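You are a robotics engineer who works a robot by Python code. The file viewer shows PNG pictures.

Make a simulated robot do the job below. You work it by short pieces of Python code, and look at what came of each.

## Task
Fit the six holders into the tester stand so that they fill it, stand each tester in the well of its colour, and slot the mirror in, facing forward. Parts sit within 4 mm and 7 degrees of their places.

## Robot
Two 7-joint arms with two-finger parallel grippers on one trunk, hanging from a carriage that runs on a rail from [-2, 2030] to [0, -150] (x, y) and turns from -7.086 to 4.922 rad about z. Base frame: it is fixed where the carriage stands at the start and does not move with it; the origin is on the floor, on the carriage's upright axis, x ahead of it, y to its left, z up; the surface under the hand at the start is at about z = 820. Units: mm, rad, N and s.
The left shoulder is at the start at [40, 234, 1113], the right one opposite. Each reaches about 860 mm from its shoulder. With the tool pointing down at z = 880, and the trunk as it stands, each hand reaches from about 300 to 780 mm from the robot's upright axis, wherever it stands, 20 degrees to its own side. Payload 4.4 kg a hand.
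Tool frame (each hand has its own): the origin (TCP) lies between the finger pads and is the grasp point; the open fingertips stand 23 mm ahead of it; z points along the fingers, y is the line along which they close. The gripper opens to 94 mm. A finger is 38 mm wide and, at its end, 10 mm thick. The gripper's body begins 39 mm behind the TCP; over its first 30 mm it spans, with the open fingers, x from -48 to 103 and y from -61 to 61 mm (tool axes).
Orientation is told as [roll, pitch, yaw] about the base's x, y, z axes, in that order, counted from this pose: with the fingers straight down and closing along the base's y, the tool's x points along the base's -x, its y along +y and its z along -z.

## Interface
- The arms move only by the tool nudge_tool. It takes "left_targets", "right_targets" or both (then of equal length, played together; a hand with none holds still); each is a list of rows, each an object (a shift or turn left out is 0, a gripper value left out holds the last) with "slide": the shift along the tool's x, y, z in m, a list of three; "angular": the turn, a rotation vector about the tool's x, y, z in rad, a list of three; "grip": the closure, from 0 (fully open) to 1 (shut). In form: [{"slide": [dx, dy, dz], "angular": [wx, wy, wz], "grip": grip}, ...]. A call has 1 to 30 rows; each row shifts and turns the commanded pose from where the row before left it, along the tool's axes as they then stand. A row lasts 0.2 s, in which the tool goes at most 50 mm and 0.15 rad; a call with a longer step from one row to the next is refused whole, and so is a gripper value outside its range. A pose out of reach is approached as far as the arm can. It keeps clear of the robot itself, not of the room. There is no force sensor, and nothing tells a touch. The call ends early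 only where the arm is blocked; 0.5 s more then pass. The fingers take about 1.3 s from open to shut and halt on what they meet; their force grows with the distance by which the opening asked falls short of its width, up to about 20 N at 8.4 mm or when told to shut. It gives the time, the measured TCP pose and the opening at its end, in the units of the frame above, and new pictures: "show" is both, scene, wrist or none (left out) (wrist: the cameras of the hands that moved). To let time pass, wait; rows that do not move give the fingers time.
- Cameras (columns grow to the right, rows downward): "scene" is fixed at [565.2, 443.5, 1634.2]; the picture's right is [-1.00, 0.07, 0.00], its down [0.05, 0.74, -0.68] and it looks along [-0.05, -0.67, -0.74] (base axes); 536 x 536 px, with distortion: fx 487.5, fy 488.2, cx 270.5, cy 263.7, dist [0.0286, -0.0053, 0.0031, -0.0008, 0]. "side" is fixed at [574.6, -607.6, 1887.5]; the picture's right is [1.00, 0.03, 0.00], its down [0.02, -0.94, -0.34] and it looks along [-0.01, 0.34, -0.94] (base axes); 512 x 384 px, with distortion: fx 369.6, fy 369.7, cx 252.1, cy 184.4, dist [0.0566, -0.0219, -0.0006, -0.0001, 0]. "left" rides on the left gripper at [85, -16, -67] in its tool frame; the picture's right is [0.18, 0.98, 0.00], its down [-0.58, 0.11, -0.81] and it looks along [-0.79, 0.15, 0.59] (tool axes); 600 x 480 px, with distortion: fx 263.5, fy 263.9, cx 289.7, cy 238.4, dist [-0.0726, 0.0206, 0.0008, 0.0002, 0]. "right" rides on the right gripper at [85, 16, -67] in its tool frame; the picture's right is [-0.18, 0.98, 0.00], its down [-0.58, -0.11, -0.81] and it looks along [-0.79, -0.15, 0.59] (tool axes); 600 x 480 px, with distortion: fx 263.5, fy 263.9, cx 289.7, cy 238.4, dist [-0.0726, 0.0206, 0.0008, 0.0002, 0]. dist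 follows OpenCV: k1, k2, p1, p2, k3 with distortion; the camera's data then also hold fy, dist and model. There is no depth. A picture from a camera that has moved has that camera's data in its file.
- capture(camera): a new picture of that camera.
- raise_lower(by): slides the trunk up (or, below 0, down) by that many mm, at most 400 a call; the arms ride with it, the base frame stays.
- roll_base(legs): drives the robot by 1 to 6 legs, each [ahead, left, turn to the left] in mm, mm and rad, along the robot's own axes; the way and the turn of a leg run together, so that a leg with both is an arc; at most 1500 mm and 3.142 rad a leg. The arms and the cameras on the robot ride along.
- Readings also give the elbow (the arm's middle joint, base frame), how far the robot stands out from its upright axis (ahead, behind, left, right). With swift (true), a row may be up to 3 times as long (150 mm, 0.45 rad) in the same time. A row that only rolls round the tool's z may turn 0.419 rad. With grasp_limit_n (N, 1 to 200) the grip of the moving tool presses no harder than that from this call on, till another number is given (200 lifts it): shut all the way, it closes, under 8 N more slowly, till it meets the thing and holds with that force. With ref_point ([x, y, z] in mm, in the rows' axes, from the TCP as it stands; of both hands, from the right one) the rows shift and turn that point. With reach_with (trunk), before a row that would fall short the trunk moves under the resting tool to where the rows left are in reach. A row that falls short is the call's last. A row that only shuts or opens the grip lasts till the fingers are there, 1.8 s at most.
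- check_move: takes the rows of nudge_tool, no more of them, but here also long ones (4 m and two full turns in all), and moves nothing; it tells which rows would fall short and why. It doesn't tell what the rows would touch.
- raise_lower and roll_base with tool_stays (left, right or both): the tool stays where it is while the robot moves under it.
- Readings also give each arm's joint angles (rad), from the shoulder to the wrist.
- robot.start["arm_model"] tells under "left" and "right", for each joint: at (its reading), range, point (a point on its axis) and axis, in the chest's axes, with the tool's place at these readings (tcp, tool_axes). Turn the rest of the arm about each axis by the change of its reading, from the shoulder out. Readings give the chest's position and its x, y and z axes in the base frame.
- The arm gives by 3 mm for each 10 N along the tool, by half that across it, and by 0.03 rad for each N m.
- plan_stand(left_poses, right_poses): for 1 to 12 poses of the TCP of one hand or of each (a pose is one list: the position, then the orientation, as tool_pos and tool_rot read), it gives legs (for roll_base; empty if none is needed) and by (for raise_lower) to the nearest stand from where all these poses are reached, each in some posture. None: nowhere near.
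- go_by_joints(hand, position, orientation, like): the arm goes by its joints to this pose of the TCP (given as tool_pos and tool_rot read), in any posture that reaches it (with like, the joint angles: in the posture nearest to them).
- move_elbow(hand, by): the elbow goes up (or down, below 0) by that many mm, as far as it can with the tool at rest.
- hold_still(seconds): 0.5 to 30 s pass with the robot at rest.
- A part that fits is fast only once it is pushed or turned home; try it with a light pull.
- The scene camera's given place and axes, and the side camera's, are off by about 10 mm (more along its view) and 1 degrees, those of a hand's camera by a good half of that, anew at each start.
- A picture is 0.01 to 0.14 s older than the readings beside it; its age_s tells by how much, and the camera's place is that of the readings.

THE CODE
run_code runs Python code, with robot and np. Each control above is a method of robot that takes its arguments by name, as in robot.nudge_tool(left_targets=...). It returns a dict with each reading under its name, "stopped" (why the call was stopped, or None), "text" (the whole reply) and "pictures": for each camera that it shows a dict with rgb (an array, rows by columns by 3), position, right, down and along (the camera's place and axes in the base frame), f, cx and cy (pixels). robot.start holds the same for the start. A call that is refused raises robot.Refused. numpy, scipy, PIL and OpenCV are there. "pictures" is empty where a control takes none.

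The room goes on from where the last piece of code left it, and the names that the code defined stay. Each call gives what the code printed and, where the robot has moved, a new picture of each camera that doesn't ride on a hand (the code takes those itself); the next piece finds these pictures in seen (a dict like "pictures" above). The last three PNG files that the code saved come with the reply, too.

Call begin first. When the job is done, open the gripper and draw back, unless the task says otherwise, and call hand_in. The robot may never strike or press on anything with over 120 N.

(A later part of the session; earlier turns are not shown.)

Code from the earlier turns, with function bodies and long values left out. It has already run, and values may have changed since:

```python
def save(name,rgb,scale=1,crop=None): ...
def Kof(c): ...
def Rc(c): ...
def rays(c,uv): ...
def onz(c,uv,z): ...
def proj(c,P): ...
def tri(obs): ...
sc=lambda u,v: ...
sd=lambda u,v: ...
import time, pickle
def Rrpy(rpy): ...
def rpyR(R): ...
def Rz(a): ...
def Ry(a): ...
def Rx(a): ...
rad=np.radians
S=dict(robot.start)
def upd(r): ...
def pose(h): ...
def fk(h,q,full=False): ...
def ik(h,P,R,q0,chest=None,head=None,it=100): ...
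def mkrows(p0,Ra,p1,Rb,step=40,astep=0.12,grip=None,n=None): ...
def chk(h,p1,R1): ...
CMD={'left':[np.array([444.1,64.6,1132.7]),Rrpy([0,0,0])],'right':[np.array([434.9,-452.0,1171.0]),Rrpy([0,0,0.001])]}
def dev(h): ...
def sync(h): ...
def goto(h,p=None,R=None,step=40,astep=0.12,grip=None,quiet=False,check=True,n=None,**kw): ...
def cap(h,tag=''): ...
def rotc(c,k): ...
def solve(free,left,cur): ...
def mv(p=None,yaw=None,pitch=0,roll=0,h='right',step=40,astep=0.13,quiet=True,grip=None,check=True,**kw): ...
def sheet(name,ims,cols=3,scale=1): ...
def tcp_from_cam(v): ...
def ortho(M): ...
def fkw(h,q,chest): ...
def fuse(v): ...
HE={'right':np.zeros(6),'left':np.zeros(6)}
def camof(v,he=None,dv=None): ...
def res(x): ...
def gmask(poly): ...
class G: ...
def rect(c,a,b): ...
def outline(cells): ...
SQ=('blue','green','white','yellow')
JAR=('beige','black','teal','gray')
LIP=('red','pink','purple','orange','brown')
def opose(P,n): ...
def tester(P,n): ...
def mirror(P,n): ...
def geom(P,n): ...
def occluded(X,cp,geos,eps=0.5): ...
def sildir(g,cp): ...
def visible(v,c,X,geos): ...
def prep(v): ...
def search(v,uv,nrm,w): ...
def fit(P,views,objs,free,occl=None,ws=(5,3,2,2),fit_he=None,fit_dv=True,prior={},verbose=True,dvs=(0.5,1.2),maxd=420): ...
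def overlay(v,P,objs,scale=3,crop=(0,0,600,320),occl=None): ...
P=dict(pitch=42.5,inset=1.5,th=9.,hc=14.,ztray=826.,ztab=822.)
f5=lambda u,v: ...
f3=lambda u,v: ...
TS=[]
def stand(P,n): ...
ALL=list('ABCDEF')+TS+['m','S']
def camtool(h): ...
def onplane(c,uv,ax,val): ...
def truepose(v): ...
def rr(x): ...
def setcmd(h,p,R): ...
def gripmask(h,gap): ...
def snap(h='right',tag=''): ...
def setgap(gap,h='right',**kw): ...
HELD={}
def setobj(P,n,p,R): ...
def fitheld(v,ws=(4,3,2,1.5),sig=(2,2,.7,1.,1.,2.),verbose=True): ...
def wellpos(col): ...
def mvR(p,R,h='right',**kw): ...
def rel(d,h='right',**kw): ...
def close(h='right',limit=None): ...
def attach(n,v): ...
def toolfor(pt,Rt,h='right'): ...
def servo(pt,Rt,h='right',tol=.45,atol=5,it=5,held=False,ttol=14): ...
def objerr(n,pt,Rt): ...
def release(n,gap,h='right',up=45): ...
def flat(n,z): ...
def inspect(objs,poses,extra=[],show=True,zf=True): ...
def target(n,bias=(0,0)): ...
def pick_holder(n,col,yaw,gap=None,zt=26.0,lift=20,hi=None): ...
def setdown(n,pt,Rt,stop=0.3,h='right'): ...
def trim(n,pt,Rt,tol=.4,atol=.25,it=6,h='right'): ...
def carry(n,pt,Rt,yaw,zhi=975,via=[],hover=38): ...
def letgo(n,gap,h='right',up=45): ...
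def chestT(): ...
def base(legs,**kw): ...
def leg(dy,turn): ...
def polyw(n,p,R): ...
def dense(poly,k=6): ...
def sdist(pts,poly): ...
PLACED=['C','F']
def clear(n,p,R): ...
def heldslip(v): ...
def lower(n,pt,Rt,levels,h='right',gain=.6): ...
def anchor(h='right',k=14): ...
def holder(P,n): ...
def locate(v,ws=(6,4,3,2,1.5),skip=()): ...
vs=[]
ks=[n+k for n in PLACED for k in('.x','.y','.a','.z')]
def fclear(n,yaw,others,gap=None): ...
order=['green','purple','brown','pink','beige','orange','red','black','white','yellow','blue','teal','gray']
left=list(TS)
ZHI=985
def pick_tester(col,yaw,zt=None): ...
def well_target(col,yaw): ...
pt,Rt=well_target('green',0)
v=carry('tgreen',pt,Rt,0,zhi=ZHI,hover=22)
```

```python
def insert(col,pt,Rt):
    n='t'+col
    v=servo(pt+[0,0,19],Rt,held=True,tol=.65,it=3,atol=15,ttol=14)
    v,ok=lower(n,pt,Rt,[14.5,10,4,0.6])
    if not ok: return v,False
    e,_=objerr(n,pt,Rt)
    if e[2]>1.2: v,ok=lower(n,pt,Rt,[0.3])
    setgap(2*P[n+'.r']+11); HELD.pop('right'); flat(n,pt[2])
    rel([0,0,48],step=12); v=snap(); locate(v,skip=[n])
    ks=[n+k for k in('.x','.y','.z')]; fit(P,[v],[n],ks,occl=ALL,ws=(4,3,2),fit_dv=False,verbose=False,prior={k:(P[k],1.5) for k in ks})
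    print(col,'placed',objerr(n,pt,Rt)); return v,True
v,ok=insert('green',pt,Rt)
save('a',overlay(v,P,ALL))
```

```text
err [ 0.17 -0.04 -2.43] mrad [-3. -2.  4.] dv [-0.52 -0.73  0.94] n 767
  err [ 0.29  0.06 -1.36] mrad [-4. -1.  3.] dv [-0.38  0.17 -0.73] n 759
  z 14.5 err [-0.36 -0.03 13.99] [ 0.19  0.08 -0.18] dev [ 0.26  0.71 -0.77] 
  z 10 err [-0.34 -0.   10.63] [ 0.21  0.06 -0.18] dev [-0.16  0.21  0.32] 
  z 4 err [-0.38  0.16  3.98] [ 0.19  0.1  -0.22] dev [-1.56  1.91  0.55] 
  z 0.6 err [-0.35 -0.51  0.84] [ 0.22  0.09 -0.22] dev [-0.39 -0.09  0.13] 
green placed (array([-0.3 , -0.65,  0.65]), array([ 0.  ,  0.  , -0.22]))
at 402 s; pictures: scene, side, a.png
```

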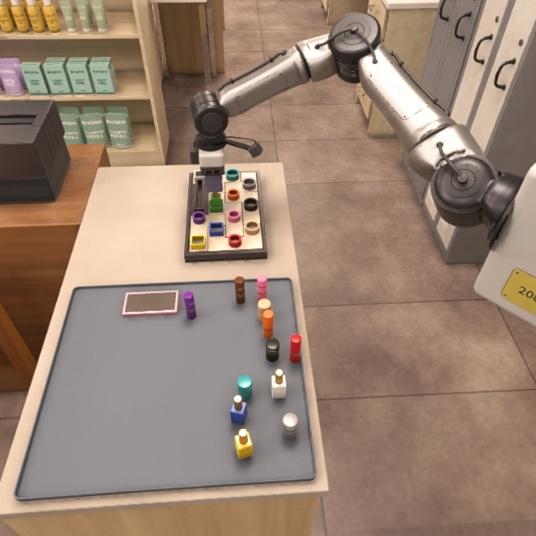

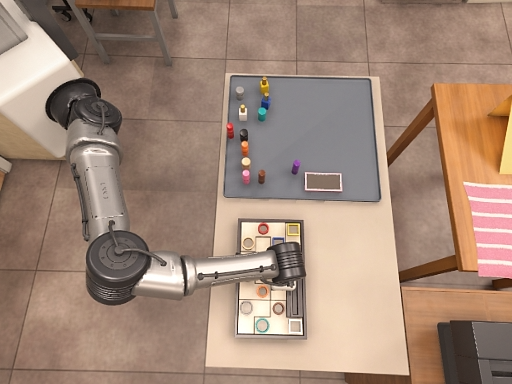

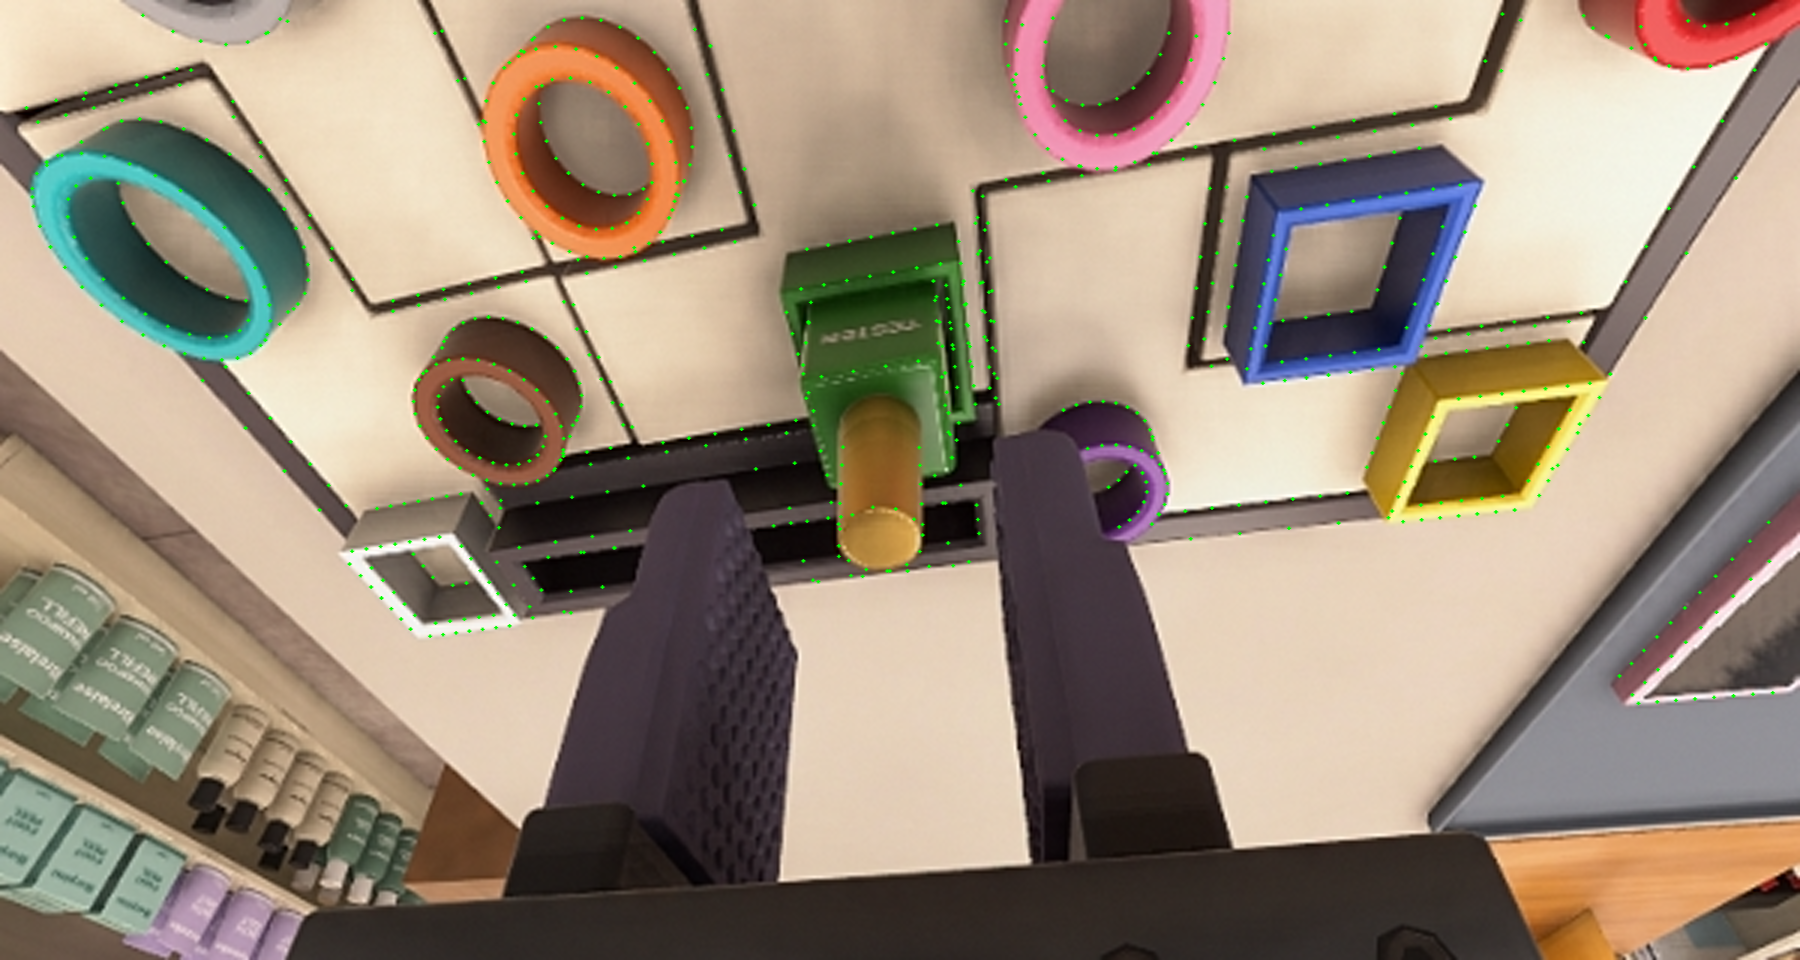

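```python
def do(col,ypick,yplace=0):
    print('==',col); v0=pick_tester(col,ypick)
    pt,Rt=well_target(col,yplace); v=carry('t'+col,pt,Rt,yplace,zhi=ZHI,hover=23)
    v,ok=insert(col,pt,Rt)
    out=np.hstack([overlay(v0,P,[],2,(150,60,450,320)),overlay(v,P,['t'+col],2,(0,40,600,300))])
    if not ok: save('a',out); raise RuntimeError('held up')
    return out
o=[do('purple',0),do('brown',0)]
save('a',np.vstack(o))
```

```text
== purple
  err [-1.34  0.06 -0.97] mrad [2. 4. 2.] dv [-0.01  0.04  0.55] n 154
  err [-2.06 -0.43 -0.88] mrad [1. 4. 3.] dv [-0.01 -0.45  0.21] n 84
  err [-0.34 -0.45  0.25] mrad [2. 5. 1.] dv [ 0.23 -0.21  0.52] n 82
  tester offset [-0.17  0.03]
gap 19.2
 held tpurple shift [-0.21  0.33 -0.03] rot [-0.01 -0.04 -0.  ] sig [0.42 0.32 0.28 0.63 0.58 1.86] n 21
 held tpurple shift [ 0.04  0.08 -0.02] rot [-0.03 -0.08  0.  ] sig [0.4  0.32 0.28 0.83 0.71 0.98] n 22
tilt -0.0 -0.11 gap 19.2 z 840.1
right at [ 683.4 -183.1  981.5] yaw 0.0 dev [ 1.19  2.11 -3.5 ] rot dev [-1. -1. -3.] gap 19.2 q [ 0.77  1.49 -0.62  1.76  1.54 -1.73  1.  ] chest z 1110.7
  err [ 0.02 -0.29  1.38] mrad [1. 2. 3.] dv [ 0.22 -0.06  0.26] n 651
  err [ 0.03 -0.29 -2.62] mrad [1. 2. 3.] dv [ 0.22 -0.06  0.26] n 651
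  err [-0.32 -0.48 -0.26] mrad [1. 2. 3.] dv [-0.03  0.46 -0.19] n 641
  z 14.5 err [ 0.37  0.6  15.19] [-0.05 -0.08 -0.17] dev [ 0.6   0.99 -0.46] 
  z 10 err [ 0.33 -0.52 10.23] [-0.04 -0.15 -0.19] dev [ 0.52  1.05 -0.76] 
  z 4 err [-0.9  -0.5   4.89] [-0.05 -0.07 -0.17] dev [-0.48  0.54 -0.03] 
  z 0.6 err [0.68 0.14 0.99] [-0.01 -0.08 -0.19] dev [0.08 1.14 1.96] 
purple placed (array([0.33, 0.25, 0.72]), array([ 0.  ,  0.  , -0.19]))
== brown
  err [-1.21 -1.48  0.91] mrad [ 1. -1.  3.] dv [-0.32 -0.16  0.06] n 594
  err [-0.21 -0.09 -0.37] mrad [2. 1. 3.] dv [-0.21 -0.19  0.33] n 606
  err [-0.27 -0.23 -2.11] mrad [1. 1. 3.] dv [-0.26  0.29  0.07] n 474
  err [-0.29  0.66 -0.38] mrad [2. 0. 2.] dv [ 0.21 -0.23  0.03] n 471
  tester offset [0.09 0.13]
gap 19.2
 held tbrown shift [0.29 0.45 0.05] rot [0.   0.16 0.  ] sig [0.61 0.61 0.28 0.66 0.6  1.86] n 21
 held tbrown shift [-0.19 -0.36  0.03] rot [0.13 0.26 0.  ] sig [0.49 0.37 0.28 0.85 0.73 0.98] n 22
tilt 0.15 0.4 gap 19.2 z 839.3
  err [ 0.12 -1.43 -0.41] mrad [-2. -0.  3.] dv [0.46 0.44 0.37] n 571
  err [ 0.2  -0.4  -0.33] mrad [-2. -1.  3.] dv [-0.68 -0.31 -0.29] n 569
  err [ 0.26 -0.37 -4.36] mrad [-2. -1.  3.] dv [-0.67 -0.32 -0.29] n 569
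  err [ 0.47 -0.32  0.01] mrad [-2. -1.  3.] dv [-0.32  0.26 -0.24] n 555
  z 14.5 err [ 0.13  0.17 14.81] [ 0.05  0.04 -0.19] dev [-1.11  1.02  0.79] 
  z 10 err [ 0.07 -0.73  9.31] [ 0.1   0.07 -0.2 ] dev [-0.41  1.02  0.8 ] 
  z 4 err [-0.23 -0.8   3.87] [ 0.06  0.07 -0.2 ] dev [-0.01  1.28  0.21] 
  z 0.6 err [0.57 0.02 0.66] [ 0.13  0.07 -0.16] dev [ 1.09  0.2  -0.32] 
brown placed (array([0.05, 0.37, 0.5 ]), array([ 0.  ,  0.  , -0.16]))
at 443 s; pictures: scene, side, a.png
```

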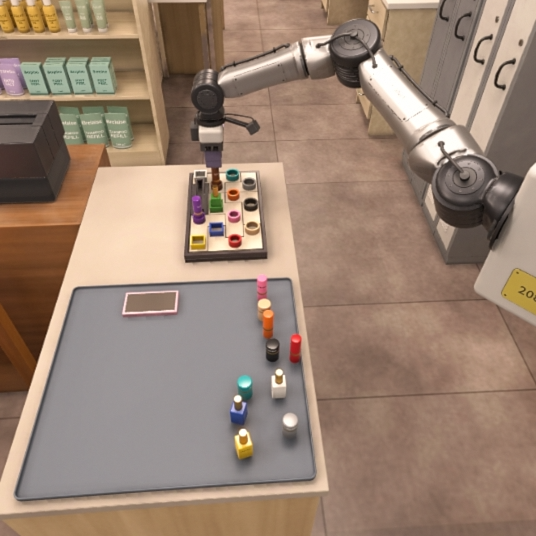

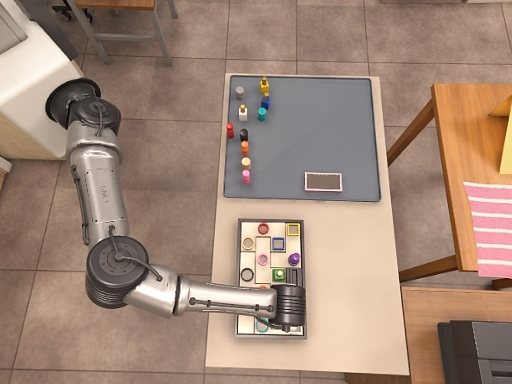

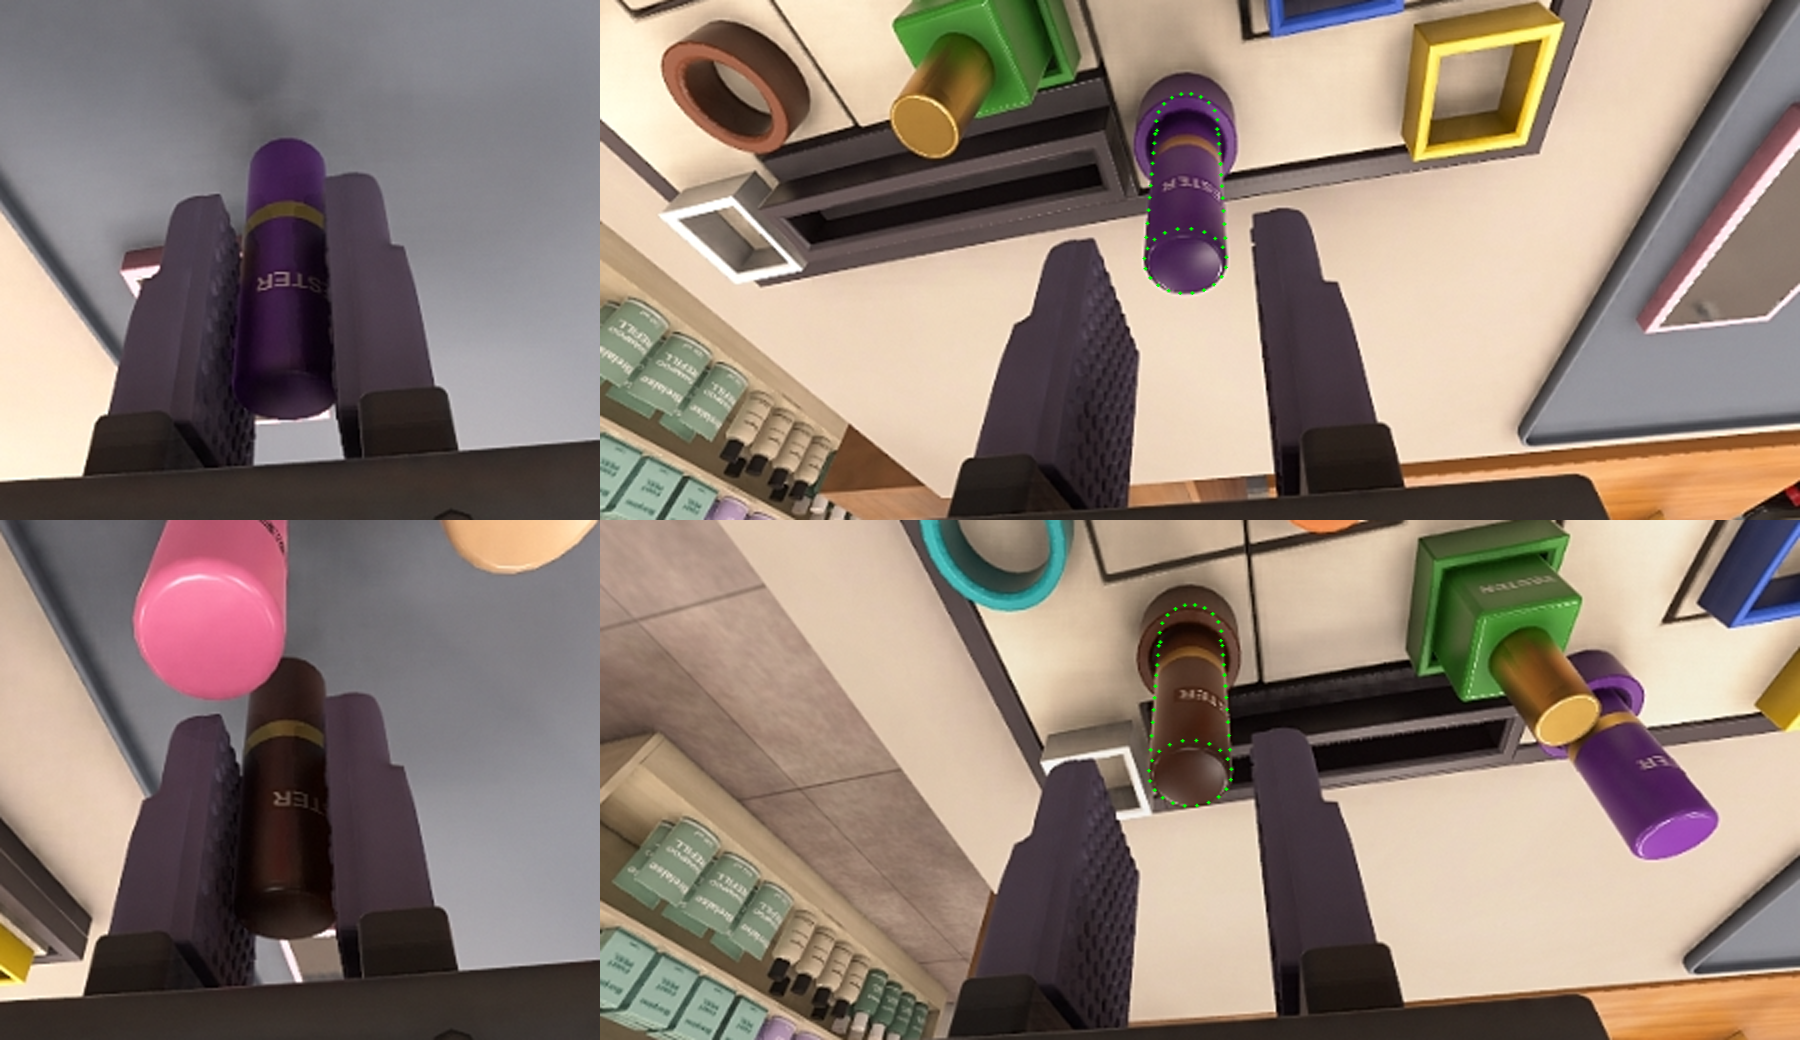

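```python
o=[do('white',P['twhite.a'])]
save('a',np.vstack(o))
o.append(do('yellow',P['tyellow.a']+90))
save('a',np.vstack(o))
```

```text
== white
  err [-2.85 -0.1   2.28] mrad [ 2. -1.  3.] dv [0.08 0.15 0.09] n 412
right at [519.3  -0.1 921.8] yaw 0.2 dev [ 3.71  1.93 -1.96] rot dev [-1. -1. -2.] gap 37.3 q [ 1.03  1.12 -1.    2.16  1.43 -1.76  1.72] chest z 1109.5
  err [-0.43 -1.6  -1.09] mrad [2. 1. 3.] dv [-0.49  0.02 -0.1 ] n 414
  err [ 0.81  0.44 -0.01] mrad [3. 1. 3.] dv [ 0.16 -0.1  -0.55] n 417
right at [518.3  -0.7 873.5] yaw 0.2 dev [3.03 2.53 1.1 ] rot dev [-3. -1. -2.] gap 37.3 q [ 0.94  1.12 -1.06  2.14  1.32 -1.66  1.7 ] chest z 1113.1
  err [ 0.7  -0.64 -2.4 ] mrad [ 3. -0.  3.] dv [-0.12 -0.04 -0.43] n 328
  err [-0.47  0.39  0.71] mrad [ 2. -0.  2.] dv [-0.03 -0.12 -0.19] n 317
  tester offset [ 0.11 -0.1 ]
gap 22.9
 held twhite shift [ 0.07 -0.1   0.09] rot [ 0.21  0.3  -0.12] sig [0.45 0.41 0.26 0.42 0.49 1.58] n 27
 held twhite shift [-0.19  0.03  0.03] rot [ 0.09  0.19 -0.01] sig [0.43 0.39 0.27 0.41 0.54 0.93] n 27
tilt 0.37 0.47 gap 23.1 z 840.1
right at [519.6  -2.  984.4] yaw 0.2 dev [ 3.63  1.87 -0.6 ] rot dev [-3.  1. -2.] gap 23.1 q [ 1.16  1.11 -0.97  2.16  1.55 -1.86  1.75] chest z 1113.2
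  err [-0.87 -3.4   0.36] mrad [-1. -1.  3.] dv [0.39 0.31 0.34] n 246
  err [ 0.68  1.68 -0.49] mrad [-2. -2.  2.] dv [-0.05  0.05 -0.5 ] n 247
  err [ 0.55 -0.12  0.61] mrad [-2. -3.  3.] dv [0.02 0.45 0.2 ] n 258
  err [ 0.6  -0.13 -3.41] mrad [-2. -3.  3.] dv [0.02 0.46 0.19] n 258
  err [ 0.47 -0.31 -0.22] mrad [-1.  7.  2.] dv [0.37 0.15 0.23] n 247
  z 14.5 err [-0.02 -0.1  15.3 ] [ 0.09 -0.4  -0.07] dev [-0.3   1.87  0.54] 
  z 10 err [ 0.27 -0.32  9.86] [ 0.11 -0.32 -0.13] dev [-0.2   2.37 -0.36] 
  z 4 err [ 0.4  -0.18  3.86] [ 0.15 -0.32 -0.08] dev [0.6  1.98 0.91] 
  z 0.6 err [ 0.31 -0.3   1.15] [ 0.03 -0.44 -0.1 ] dev [0.14 1.08 0.86] 
white placed (array([-0.1 , -0.32,  1.37]), array([ 0. ,  0. , -0.1]))
== yellow
  err [-2.88 -1.05  1.54] mrad [ 5. -4.  5.] dv [ 0.16  0.6  -0.14] n 133
  err [-0.74 -0.15  0.59] mrad [-0.  3. -1.] dv [ 0.72  0.1  -0.1 ] n 133
  err [ 0.01 -1.15 -0.74] mrad [1. 2. 1.] dv [ 0.04  0.25 -0.33] n 141
  err [ 0.36 -0.34 -0.62] mrad [0. 3. 1.] dv [ 0.7   0.37 -0.28] n 140
  tester offset [-0.46 -0.04]
gap 22.9
 held tyellow shift [-0.66  0.29  0.01] rot [-0.02  0.06 -0.1 ] sig [0.46 0.63 0.27 0.54 0.44 1.69] n 28
right at [583.9 102.5 884.2] yaw 105.5 dev [ 3.44  3.24 -2.72] rot dev [-3. -1. -4.] gap 22.9 q [ 1.21  0.87 -1.24  1.74  1.35 -1.66 -0.26] chest z 1109.3
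 held tyellow shift [-0.21 -0.39  0.02] rot [-0.04  0.12 -0.02] sig [0.43 0.44 0.27 0.52 0.44 0.94] n 28
tilt -0.03 0.2 gap 22.9 z 840.2
  err [-2.35 -3.75  0.46] mrad [4. 0. 1.] dv [ 0.82 -0.02  0.18] n 490
  err [0.26 0.82 0.44] mrad [5. 1. 1.] dv [0.29 0.17 0.19] n 511
  err [ 0.23  0.81 -3.61] mrad [ 4. -0.  1.] dv [0.3  0.17 0.19] n 511
  err [ 0.15  0.6  -0.33] mrad [-5. -1.  1.] dv [-0.34 -0.08 -0.21] n 488
  z 14.5 err [ 0.06 -0.44 15.42] [ 0.28  0.01 -0.06] dev [2.03 1.11 1.09] 
  z 10 err [-0.13 -0.55  9.4 ] [ 0.26  0.02 -0.08] dev [ 1.63  2.05 -0.29] 
  z 4 err [-0.1  -0.25  4.31] [ 0.28  0.05 -0.05] dev [1.53 2.22 0.41] 
  z 0.6 err [-0.41 -0.28  1.14] [ 0.26  0.07 -0.04] dev [1.13 2.52 0.62] 
yellow placed (array([-0.68, -0.45,  1.49]), array([ 0.  ,  0.  , -0.04]))
at 494 s; pictures: scene, side, a.png
```

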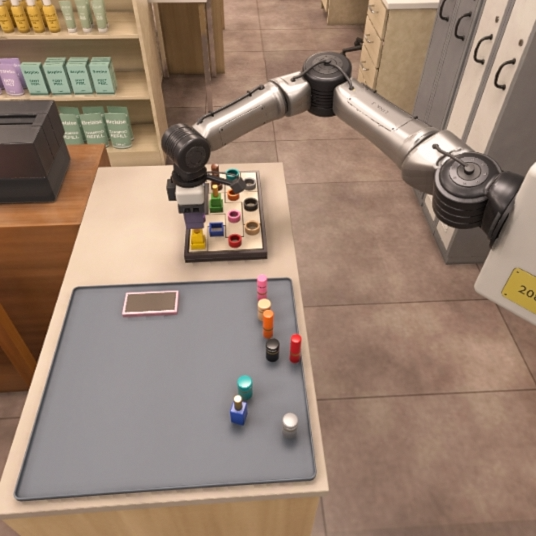

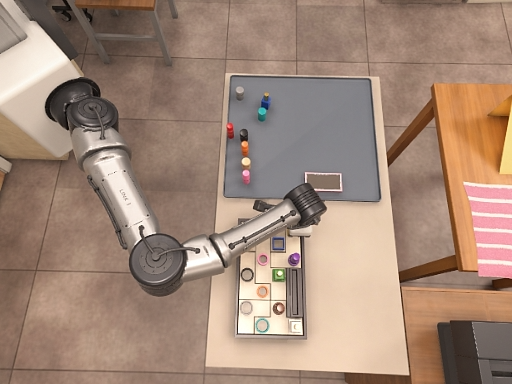

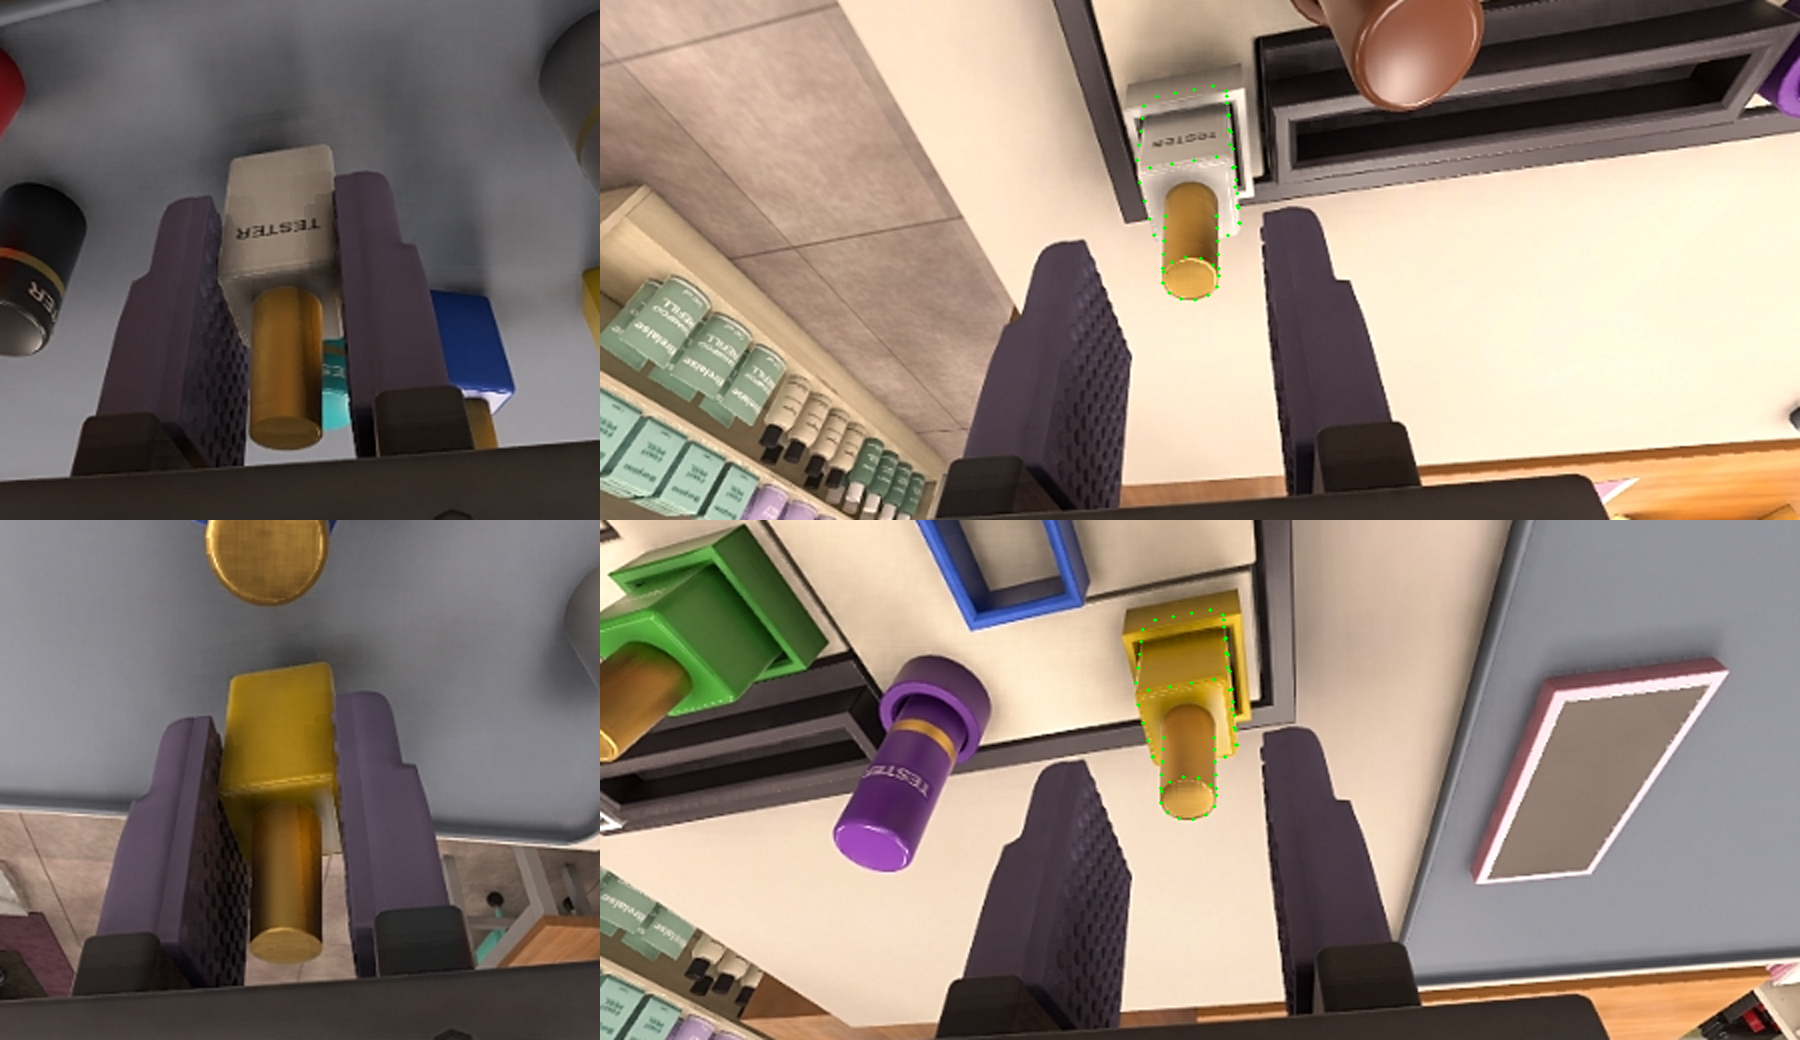

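```python
anchor(k=40)
print(fclear('tteal',90,['tblue','tblack','tgray']),fclear('tteal',75,['tblue','tblack','tgray']))
o=[do('teal',80)]
save('a',np.vstack(o))
o.append(do('blue',P['tblue.a']+180))
save('a',np.vstack(o))
```

```text
anchor [ 1.22  1.83 -0.24]
10.036392144708149 11.542831020377445
== teal
  err [-1.04 -2.59  1.7 ] mrad [7. 0. 1.] dv [-0.44  0.27 -0.11] n 146
  err [-0.96  0.17 -0.5 ] mrad [-2.  1. -0.] dv [ 0.11  0.12 -0.04] n 146
  err [-1.    1.26 -1.55] mrad [-2.  0. -0.] dv [ 0.14  0.06 -0.04] n 116
  err [ 0.11  0.15 -0.7 ] mrad [-1.  0. -0.] dv [ 0.57  0.5  -0.16] n 111
  tester offset [-0.02 -0.05]
gap 25.0
 held tteal shift [0.05 0.23 0.05] rot [-0.15 -0.02  0.  ] sig [0.42 0.51 0.29 0.65 0.66 1.86] n 22
 held tteal shift [ 0.02 -0.11  0.  ] rot [-0.09 -0.01  0.  ] sig [0.36 0.41 0.28 0.86 0.9  0.98] n 22
tilt -0.26 0.03 gap 25.0 z 840.3
  err [-0.24 -0.48  0.53] mrad [-1.  1. -1.] dv [-0.37  0.06 -0.39] n 577
  err [-0.2  -0.34 -3.48] mrad [-1.  1. -1.] dv [-0.37  0.07 -0.39] n 574
  err [-0.03 -0.2   0.61] mrad [-1. -0. -2.] dv [-0.23  0.49 -0.41] n 549
  z 14.5 err [ 0.34 -0.   14.9 ] [0.05 0.02 0.07] dev [-0.23  0.88 -0.77] 
  z 10 err [ 0.33  0.07 10.41] [ 0.03 -0.05  0.05] dev [ 0.18 -0.62 -0.58] 
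  z 4 err [-1.12  0.13  3.65] [ 0.02 -0.01  0.07] dev [-1.43  0.78 -0.67] 
  z 0.6 err [0.18 0.3  1.29] [ 0.08 -0.03  0.12] dev [ 0.    0.18 -0.72] 
  z 0.3 err [0.03 0.17 0.55] [ 0.05 -0.03  0.09] dev [ 0.1  -0.34  0.37] 
teal placed (array([-0.42,  0.32,  0.93]), array([0.  , 0.  , 0.09]))
== blue
  err [-0.81 -1.35  0.41] mrad [-1.  6.  5.] dv [ 0.14  1.01 -0.6 ] n 213
  err [-1.36 -0.8   0.23] mrad [-1. -2. -6.] dv [ 0.37  0.04 -0.68] n 212
  err [-0.34  0.42  0.34] mrad [-0. -2.  2.] dv [ 0.48  0.21 -0.06] n 213
  err [ 0.92 -0.01 -1.25] mrad [-0. -4.  3.] dv [-0.49  0.01 -0.06] n 136
  err [-0.26  1.18 -0.37] mrad [-1. -3.  4.] dv [ 0.25  0.26 -0.4 ] n 136
  err [-0.15 -0.15 -0.16] mrad [-1. -4.  2.] dv [ 0.25  0.53 -0.38] n 136
  tester offset [-0.19 -0.04]
gap 23.0
 held tblue shift [ 0.07 -0.17  0.05] rot [-0.07 -0.08 -0.04] sig [0.44 0.47 0.27 0.47 0.48 1.58] n 27
 held tblue shift [ 0.1  -0.04  0.06] rot [-0.05 -0.25  0.05] sig [0.44 0.42 0.28 0.45 0.6  0.94] n 27
tilt -0.06 -0.48 gap 23.0 z 839.1
  err [ 0.46 -1.37  0.89] mrad [-1. -0.  2.] dv [-0.43 -0.02 -0.02] n 797
  err [-0.25  0.49 -0.67] mrad [-1. -1.  2.] dv [ 0.46 -0.11 -0.27] n 806
  err [-0.24  0.45 -4.72] mrad [-1. -2.  2.] dv [ 0.46 -0.11 -0.27] n 806
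  err [-0.48  0.01 -0.5 ] mrad [-1. -1.  2.] dv [ 0.08 -0.41 -0.75] n 776
  z 14.5 err [ 0.23 -0.25 15.18] [ 0.08  0.08 -0.12] dev [0.44 0.31 0.79] 
  z 10 err [ 0.14 -0.76 10.08] [ 0.1   0.07 -0.09] dev [ 0.44 -0.69  1.47] 
  z 4 err [0.26 0.37 4.23] [ 0.08  0.09 -0.1 ] dev [-0.06 -0.25  0.85] 
  z 0.6 err [0.01 0.41 0.99] [ 0.1   0.1  -0.13] dev [-0.26  1.27  1.68] 
blue placed (array([0.01, 0.14, 1.27]), array([ 0.  ,  0.  , -0.13]))
at 547 s; pictures: scene, side, a.png
```

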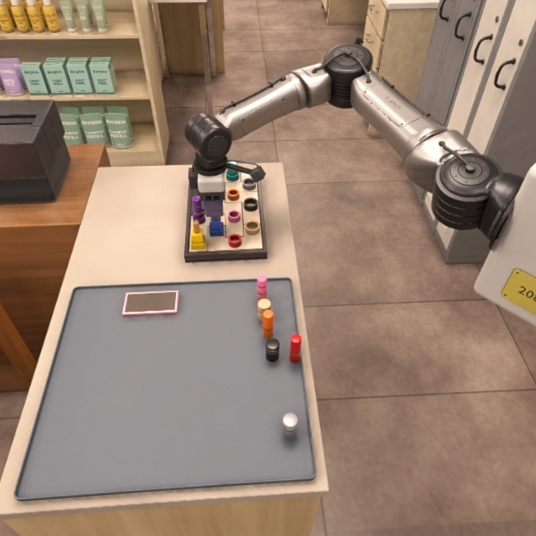

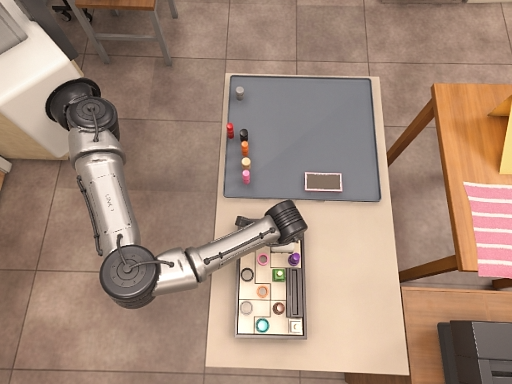

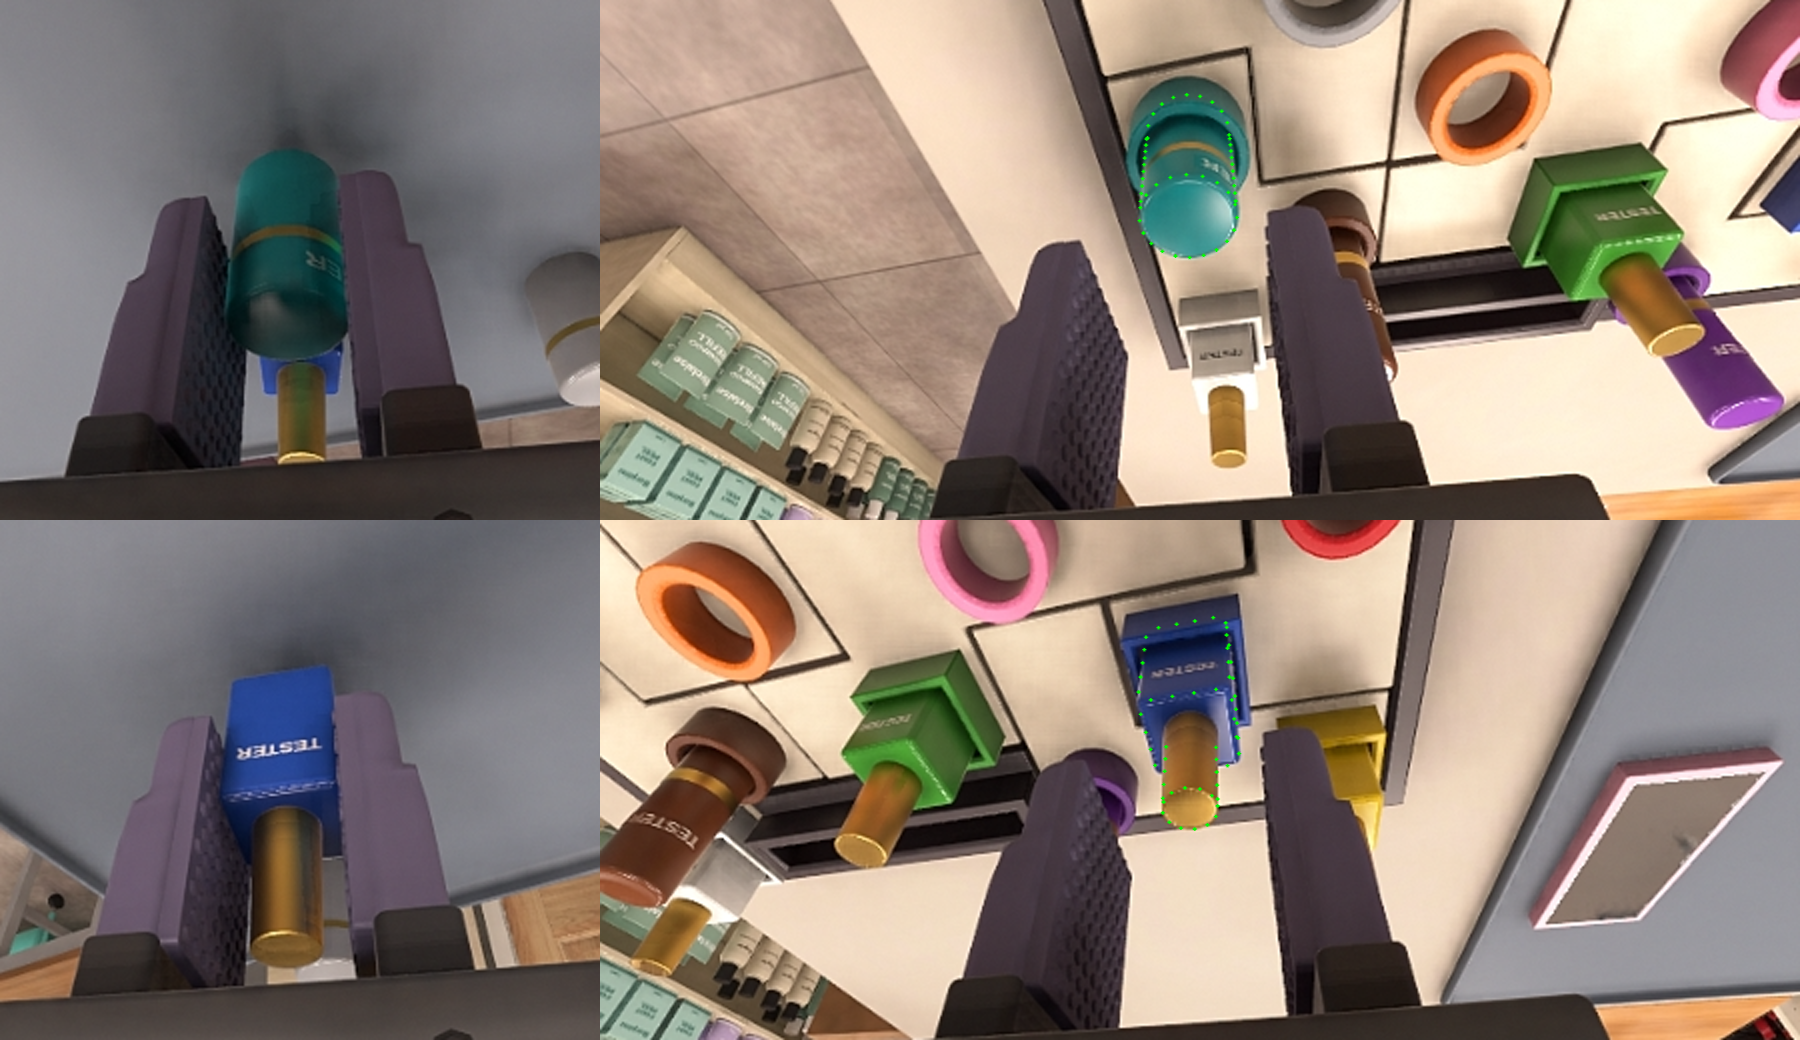

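```python
o=[]
for col,y in(('pink',92),('orange',96),('red',-8)):
    o.append(do(col,y)); save('a',np.vstack(o))
```

```text
== pink
  err [-0.8  -0.97 -0.46] mrad [ 5.  3. -0.] dv [ 0.41 -0.31  0.18] n 171
  err [-2.21 -0.23 -2.5 ] mrad [ 5.  3. -1.] dv [ 0.   -0.02  0.03] n 107
  err [1.06 0.23 0.45] mrad [ 4.  3. -1.] dv [-0.12 -0.19 -0.24] n 99
  err [0.6  0.42 0.56] mrad [-5. -5. -0.] dv [-0.15 -0.11  0.23] n 97
  tester offset [0.05 0.12]
gap 19.2
 held tpink shift [-0.47  0.34  0.01] rot [ 0.01  0.03 -0.  ] sig [0.32 0.42 0.28 0.56 0.64 1.86] n 20
 held tpink shift [-0.03 -0.01 -0.01] rot [ 0.05  0.11 -0.  ] sig [0.32 0.4  0.28 0.73 0.86 0.98] n 20
tilt 0.08 0.14 gap 19.2 z 840.6
  err [-0.08 -0.41 -1.62] mrad [ 4. -1. -3.] dv [-0.44  0.38  0.01] n 1032
  err [-0.29  0.25  0.28] mrad [ 4. -3.  5.] dv [0.37 0.17 0.59] n 1023
  err [-0.28  0.21 -3.74] mrad [ 4. -3.  5.] dv [0.37 0.17 0.58] n 1022
  err [ 1.03  0.14 -0.37] mrad [-4. -3.  5.] dv [0.08 0.51 0.13] n 1002
  err [ 0.15 -0.86 -0.24] mrad [-5. -2. -3.] dv [-0.53  0.11  0.39] n 988
  err [ 0.15  0.35 -0.08] mrad [ 2.  2. -3.] dv [0.06 0.6  0.23] n 995
  z 14.5 err [ 0.14 -0.28 13.69] [-0.06 -0.12  0.16] dev [-0.44  0.9   1.06] 
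  z 10 err [ 0.03 -0.39 10.36] [-0.09 -0.11  0.15] dev [-1.34  0.5   0.75] 
  z 4 err [0.78 0.63 4.82] [-0.09 -0.09  0.17] dev [-0.34  1.36  1.92] 
  z 0.6 err [0.94 0.67 1.05] [-0.08 -0.13  0.17] dev [1.03 0.64 2.54] 
pink placed (array([0.89, 0.7 , 0.12]), array([0.  , 0.  , 0.17]))
== orange
  err [-0.96 -0.67 -0.55] mrad [ 4.  4. -4.] dv [ 0.03 -0.18 -0.58] n 160
  err [ 0.31 -0.06 -0.59] mrad [ 5.  4. -3.] dv [-0.05  0.49  0.29] n 121
  tester offset [0.14 0.27]
gap 19.1
 held torange shift [0.28 0.31 0.05] rot [-0.17 -0.08 -0.  ] sig [0.36 0.54 0.28 0.56 0.64 1.86] n 21
 held torange shift [ 0.09 -0.18 -0.02] rot [ 0.05  0.05 -0.  ] sig [0.31 0.41 0.28 0.68 0.84 0.98] n 20
tilt -0.08 -0.04 gap 19.1 z 840.8
  err [ 0.75  0.5  -1.45] mrad [1. 5. 1.] dv [0.08 0.66 0.19] n 866
  err [ 0.77  0.43 -5.46] mrad [1. 4. 1.] dv [0.08 0.66 0.2 ] n 866
  err [-0.85 -0.38  0.18] mrad [ 1. -4.  1.] dv [0.19 0.09 0.28] n 831
  err [ 0.33 -0.21  0.26] mrad [ 1. -3.  1.] dv [0.17 0.19 0.03] n 834
  z 14.5 err [ 0.37 -0.05 14.65] [-0.11  0.16 -0.07] dev [ 0.1  -0.57  0.45] 
  z 10 err [ 0.48  0.1  10.38] [-0.06  0.2  -0.07] dev [1.43 0.63 1.1 ] 
  z 4 err [0.29 0.95 3.8 ] [-0.03  0.22 -0.05] dev [ 1.01 -0.37  1.08] 
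  z 0.6 err [ 0.14 -0.23  0.98] [-0.06  0.16 -0.07] dev [ 0.61 -0.5   1.78] 
orange placed (array([0.41, 0.24, 0.62]), array([ 0.  ,  0.  , -0.07]))
== red
  err [-0.74  0.02 -1.3 ] mrad [6. 4. 2.] dv [-0.5  -0.38 -0.06] n 146
  err [-0.46 -0.9  -0.07] mrad [6. 5. 1.] dv [-0.12 -0.52 -0.32] n 102
  err [-0.89  0.58 -0.18] mrad [-3. -3.  3.] dv [-0.33  0.13 -0.  ] n 105
  err [-0.69  0.05 -0.49] mrad [-4. -3.  3.] dv [-0.21 -0.13 -0.06] n 106
  tester offset [ 0.76 -0.08]
gap 19.1
 held tred shift [0.79 0.29 0.05] rot [0.02 0.15 0.  ] sig [0.55 0.36 0.28 0.63 0.59 1.86] n 22
 held tred shift [-0.55  0.11  0.  ] rot [0.03 0.19 0.  ] sig [0.44 0.33 0.28 0.87 0.75 0.98] n 22
tilt 0.1 0.28 gap 19.1 z 840.0
  err [-0.73 -1.89 -0.12] mrad [ 3. -4.  4.] dv [-0.36 -0.21  0.32] n 859
  err [ 0.45  0.33 -0.03] mrad [-2.  2. -2.] dv [-0.57 -0.12  0.09] n 843
  err [ 0.53  0.32 -4.04] mrad [-2.  2. -2.] dv [-0.57 -0.12  0.1 ] n 843
  err [ 0.3   0.3  -0.08] mrad [-1.  2. -1.] dv [-0.37  0.57  0.65] n 832
  z 14.5 err [-0.56  0.03 15.01] [ 0.03 -0.1   0.12] dev [-0.79  2.36  0.1 ] 
  z 10 err [ 0.55  0.04 10.07] [ 0.04 -0.05  0.07] dev [-1.33  1.26  1.11] 
  z 4 err [ 0.3  -1.    3.61] [ 0.06 -0.09  0.08] dev [ 0.6  -0.64  0.89] 
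  z 0.6 err [0.37 0.53 1.49] [ 0.07 -0.06  0.1 ] dev [0.5  0.76 1.4 ] 
  z 0.3 err [0.41 0.39 1.12] [ 0.07 -0.04  0.09] dev [0.82 0.97 2.29] 
red placed (array([0.3 , 0.5 , 0.88]), array([0.  , 0.  , 0.09]))
at 617 s; pictures: scene, side, a.png
```

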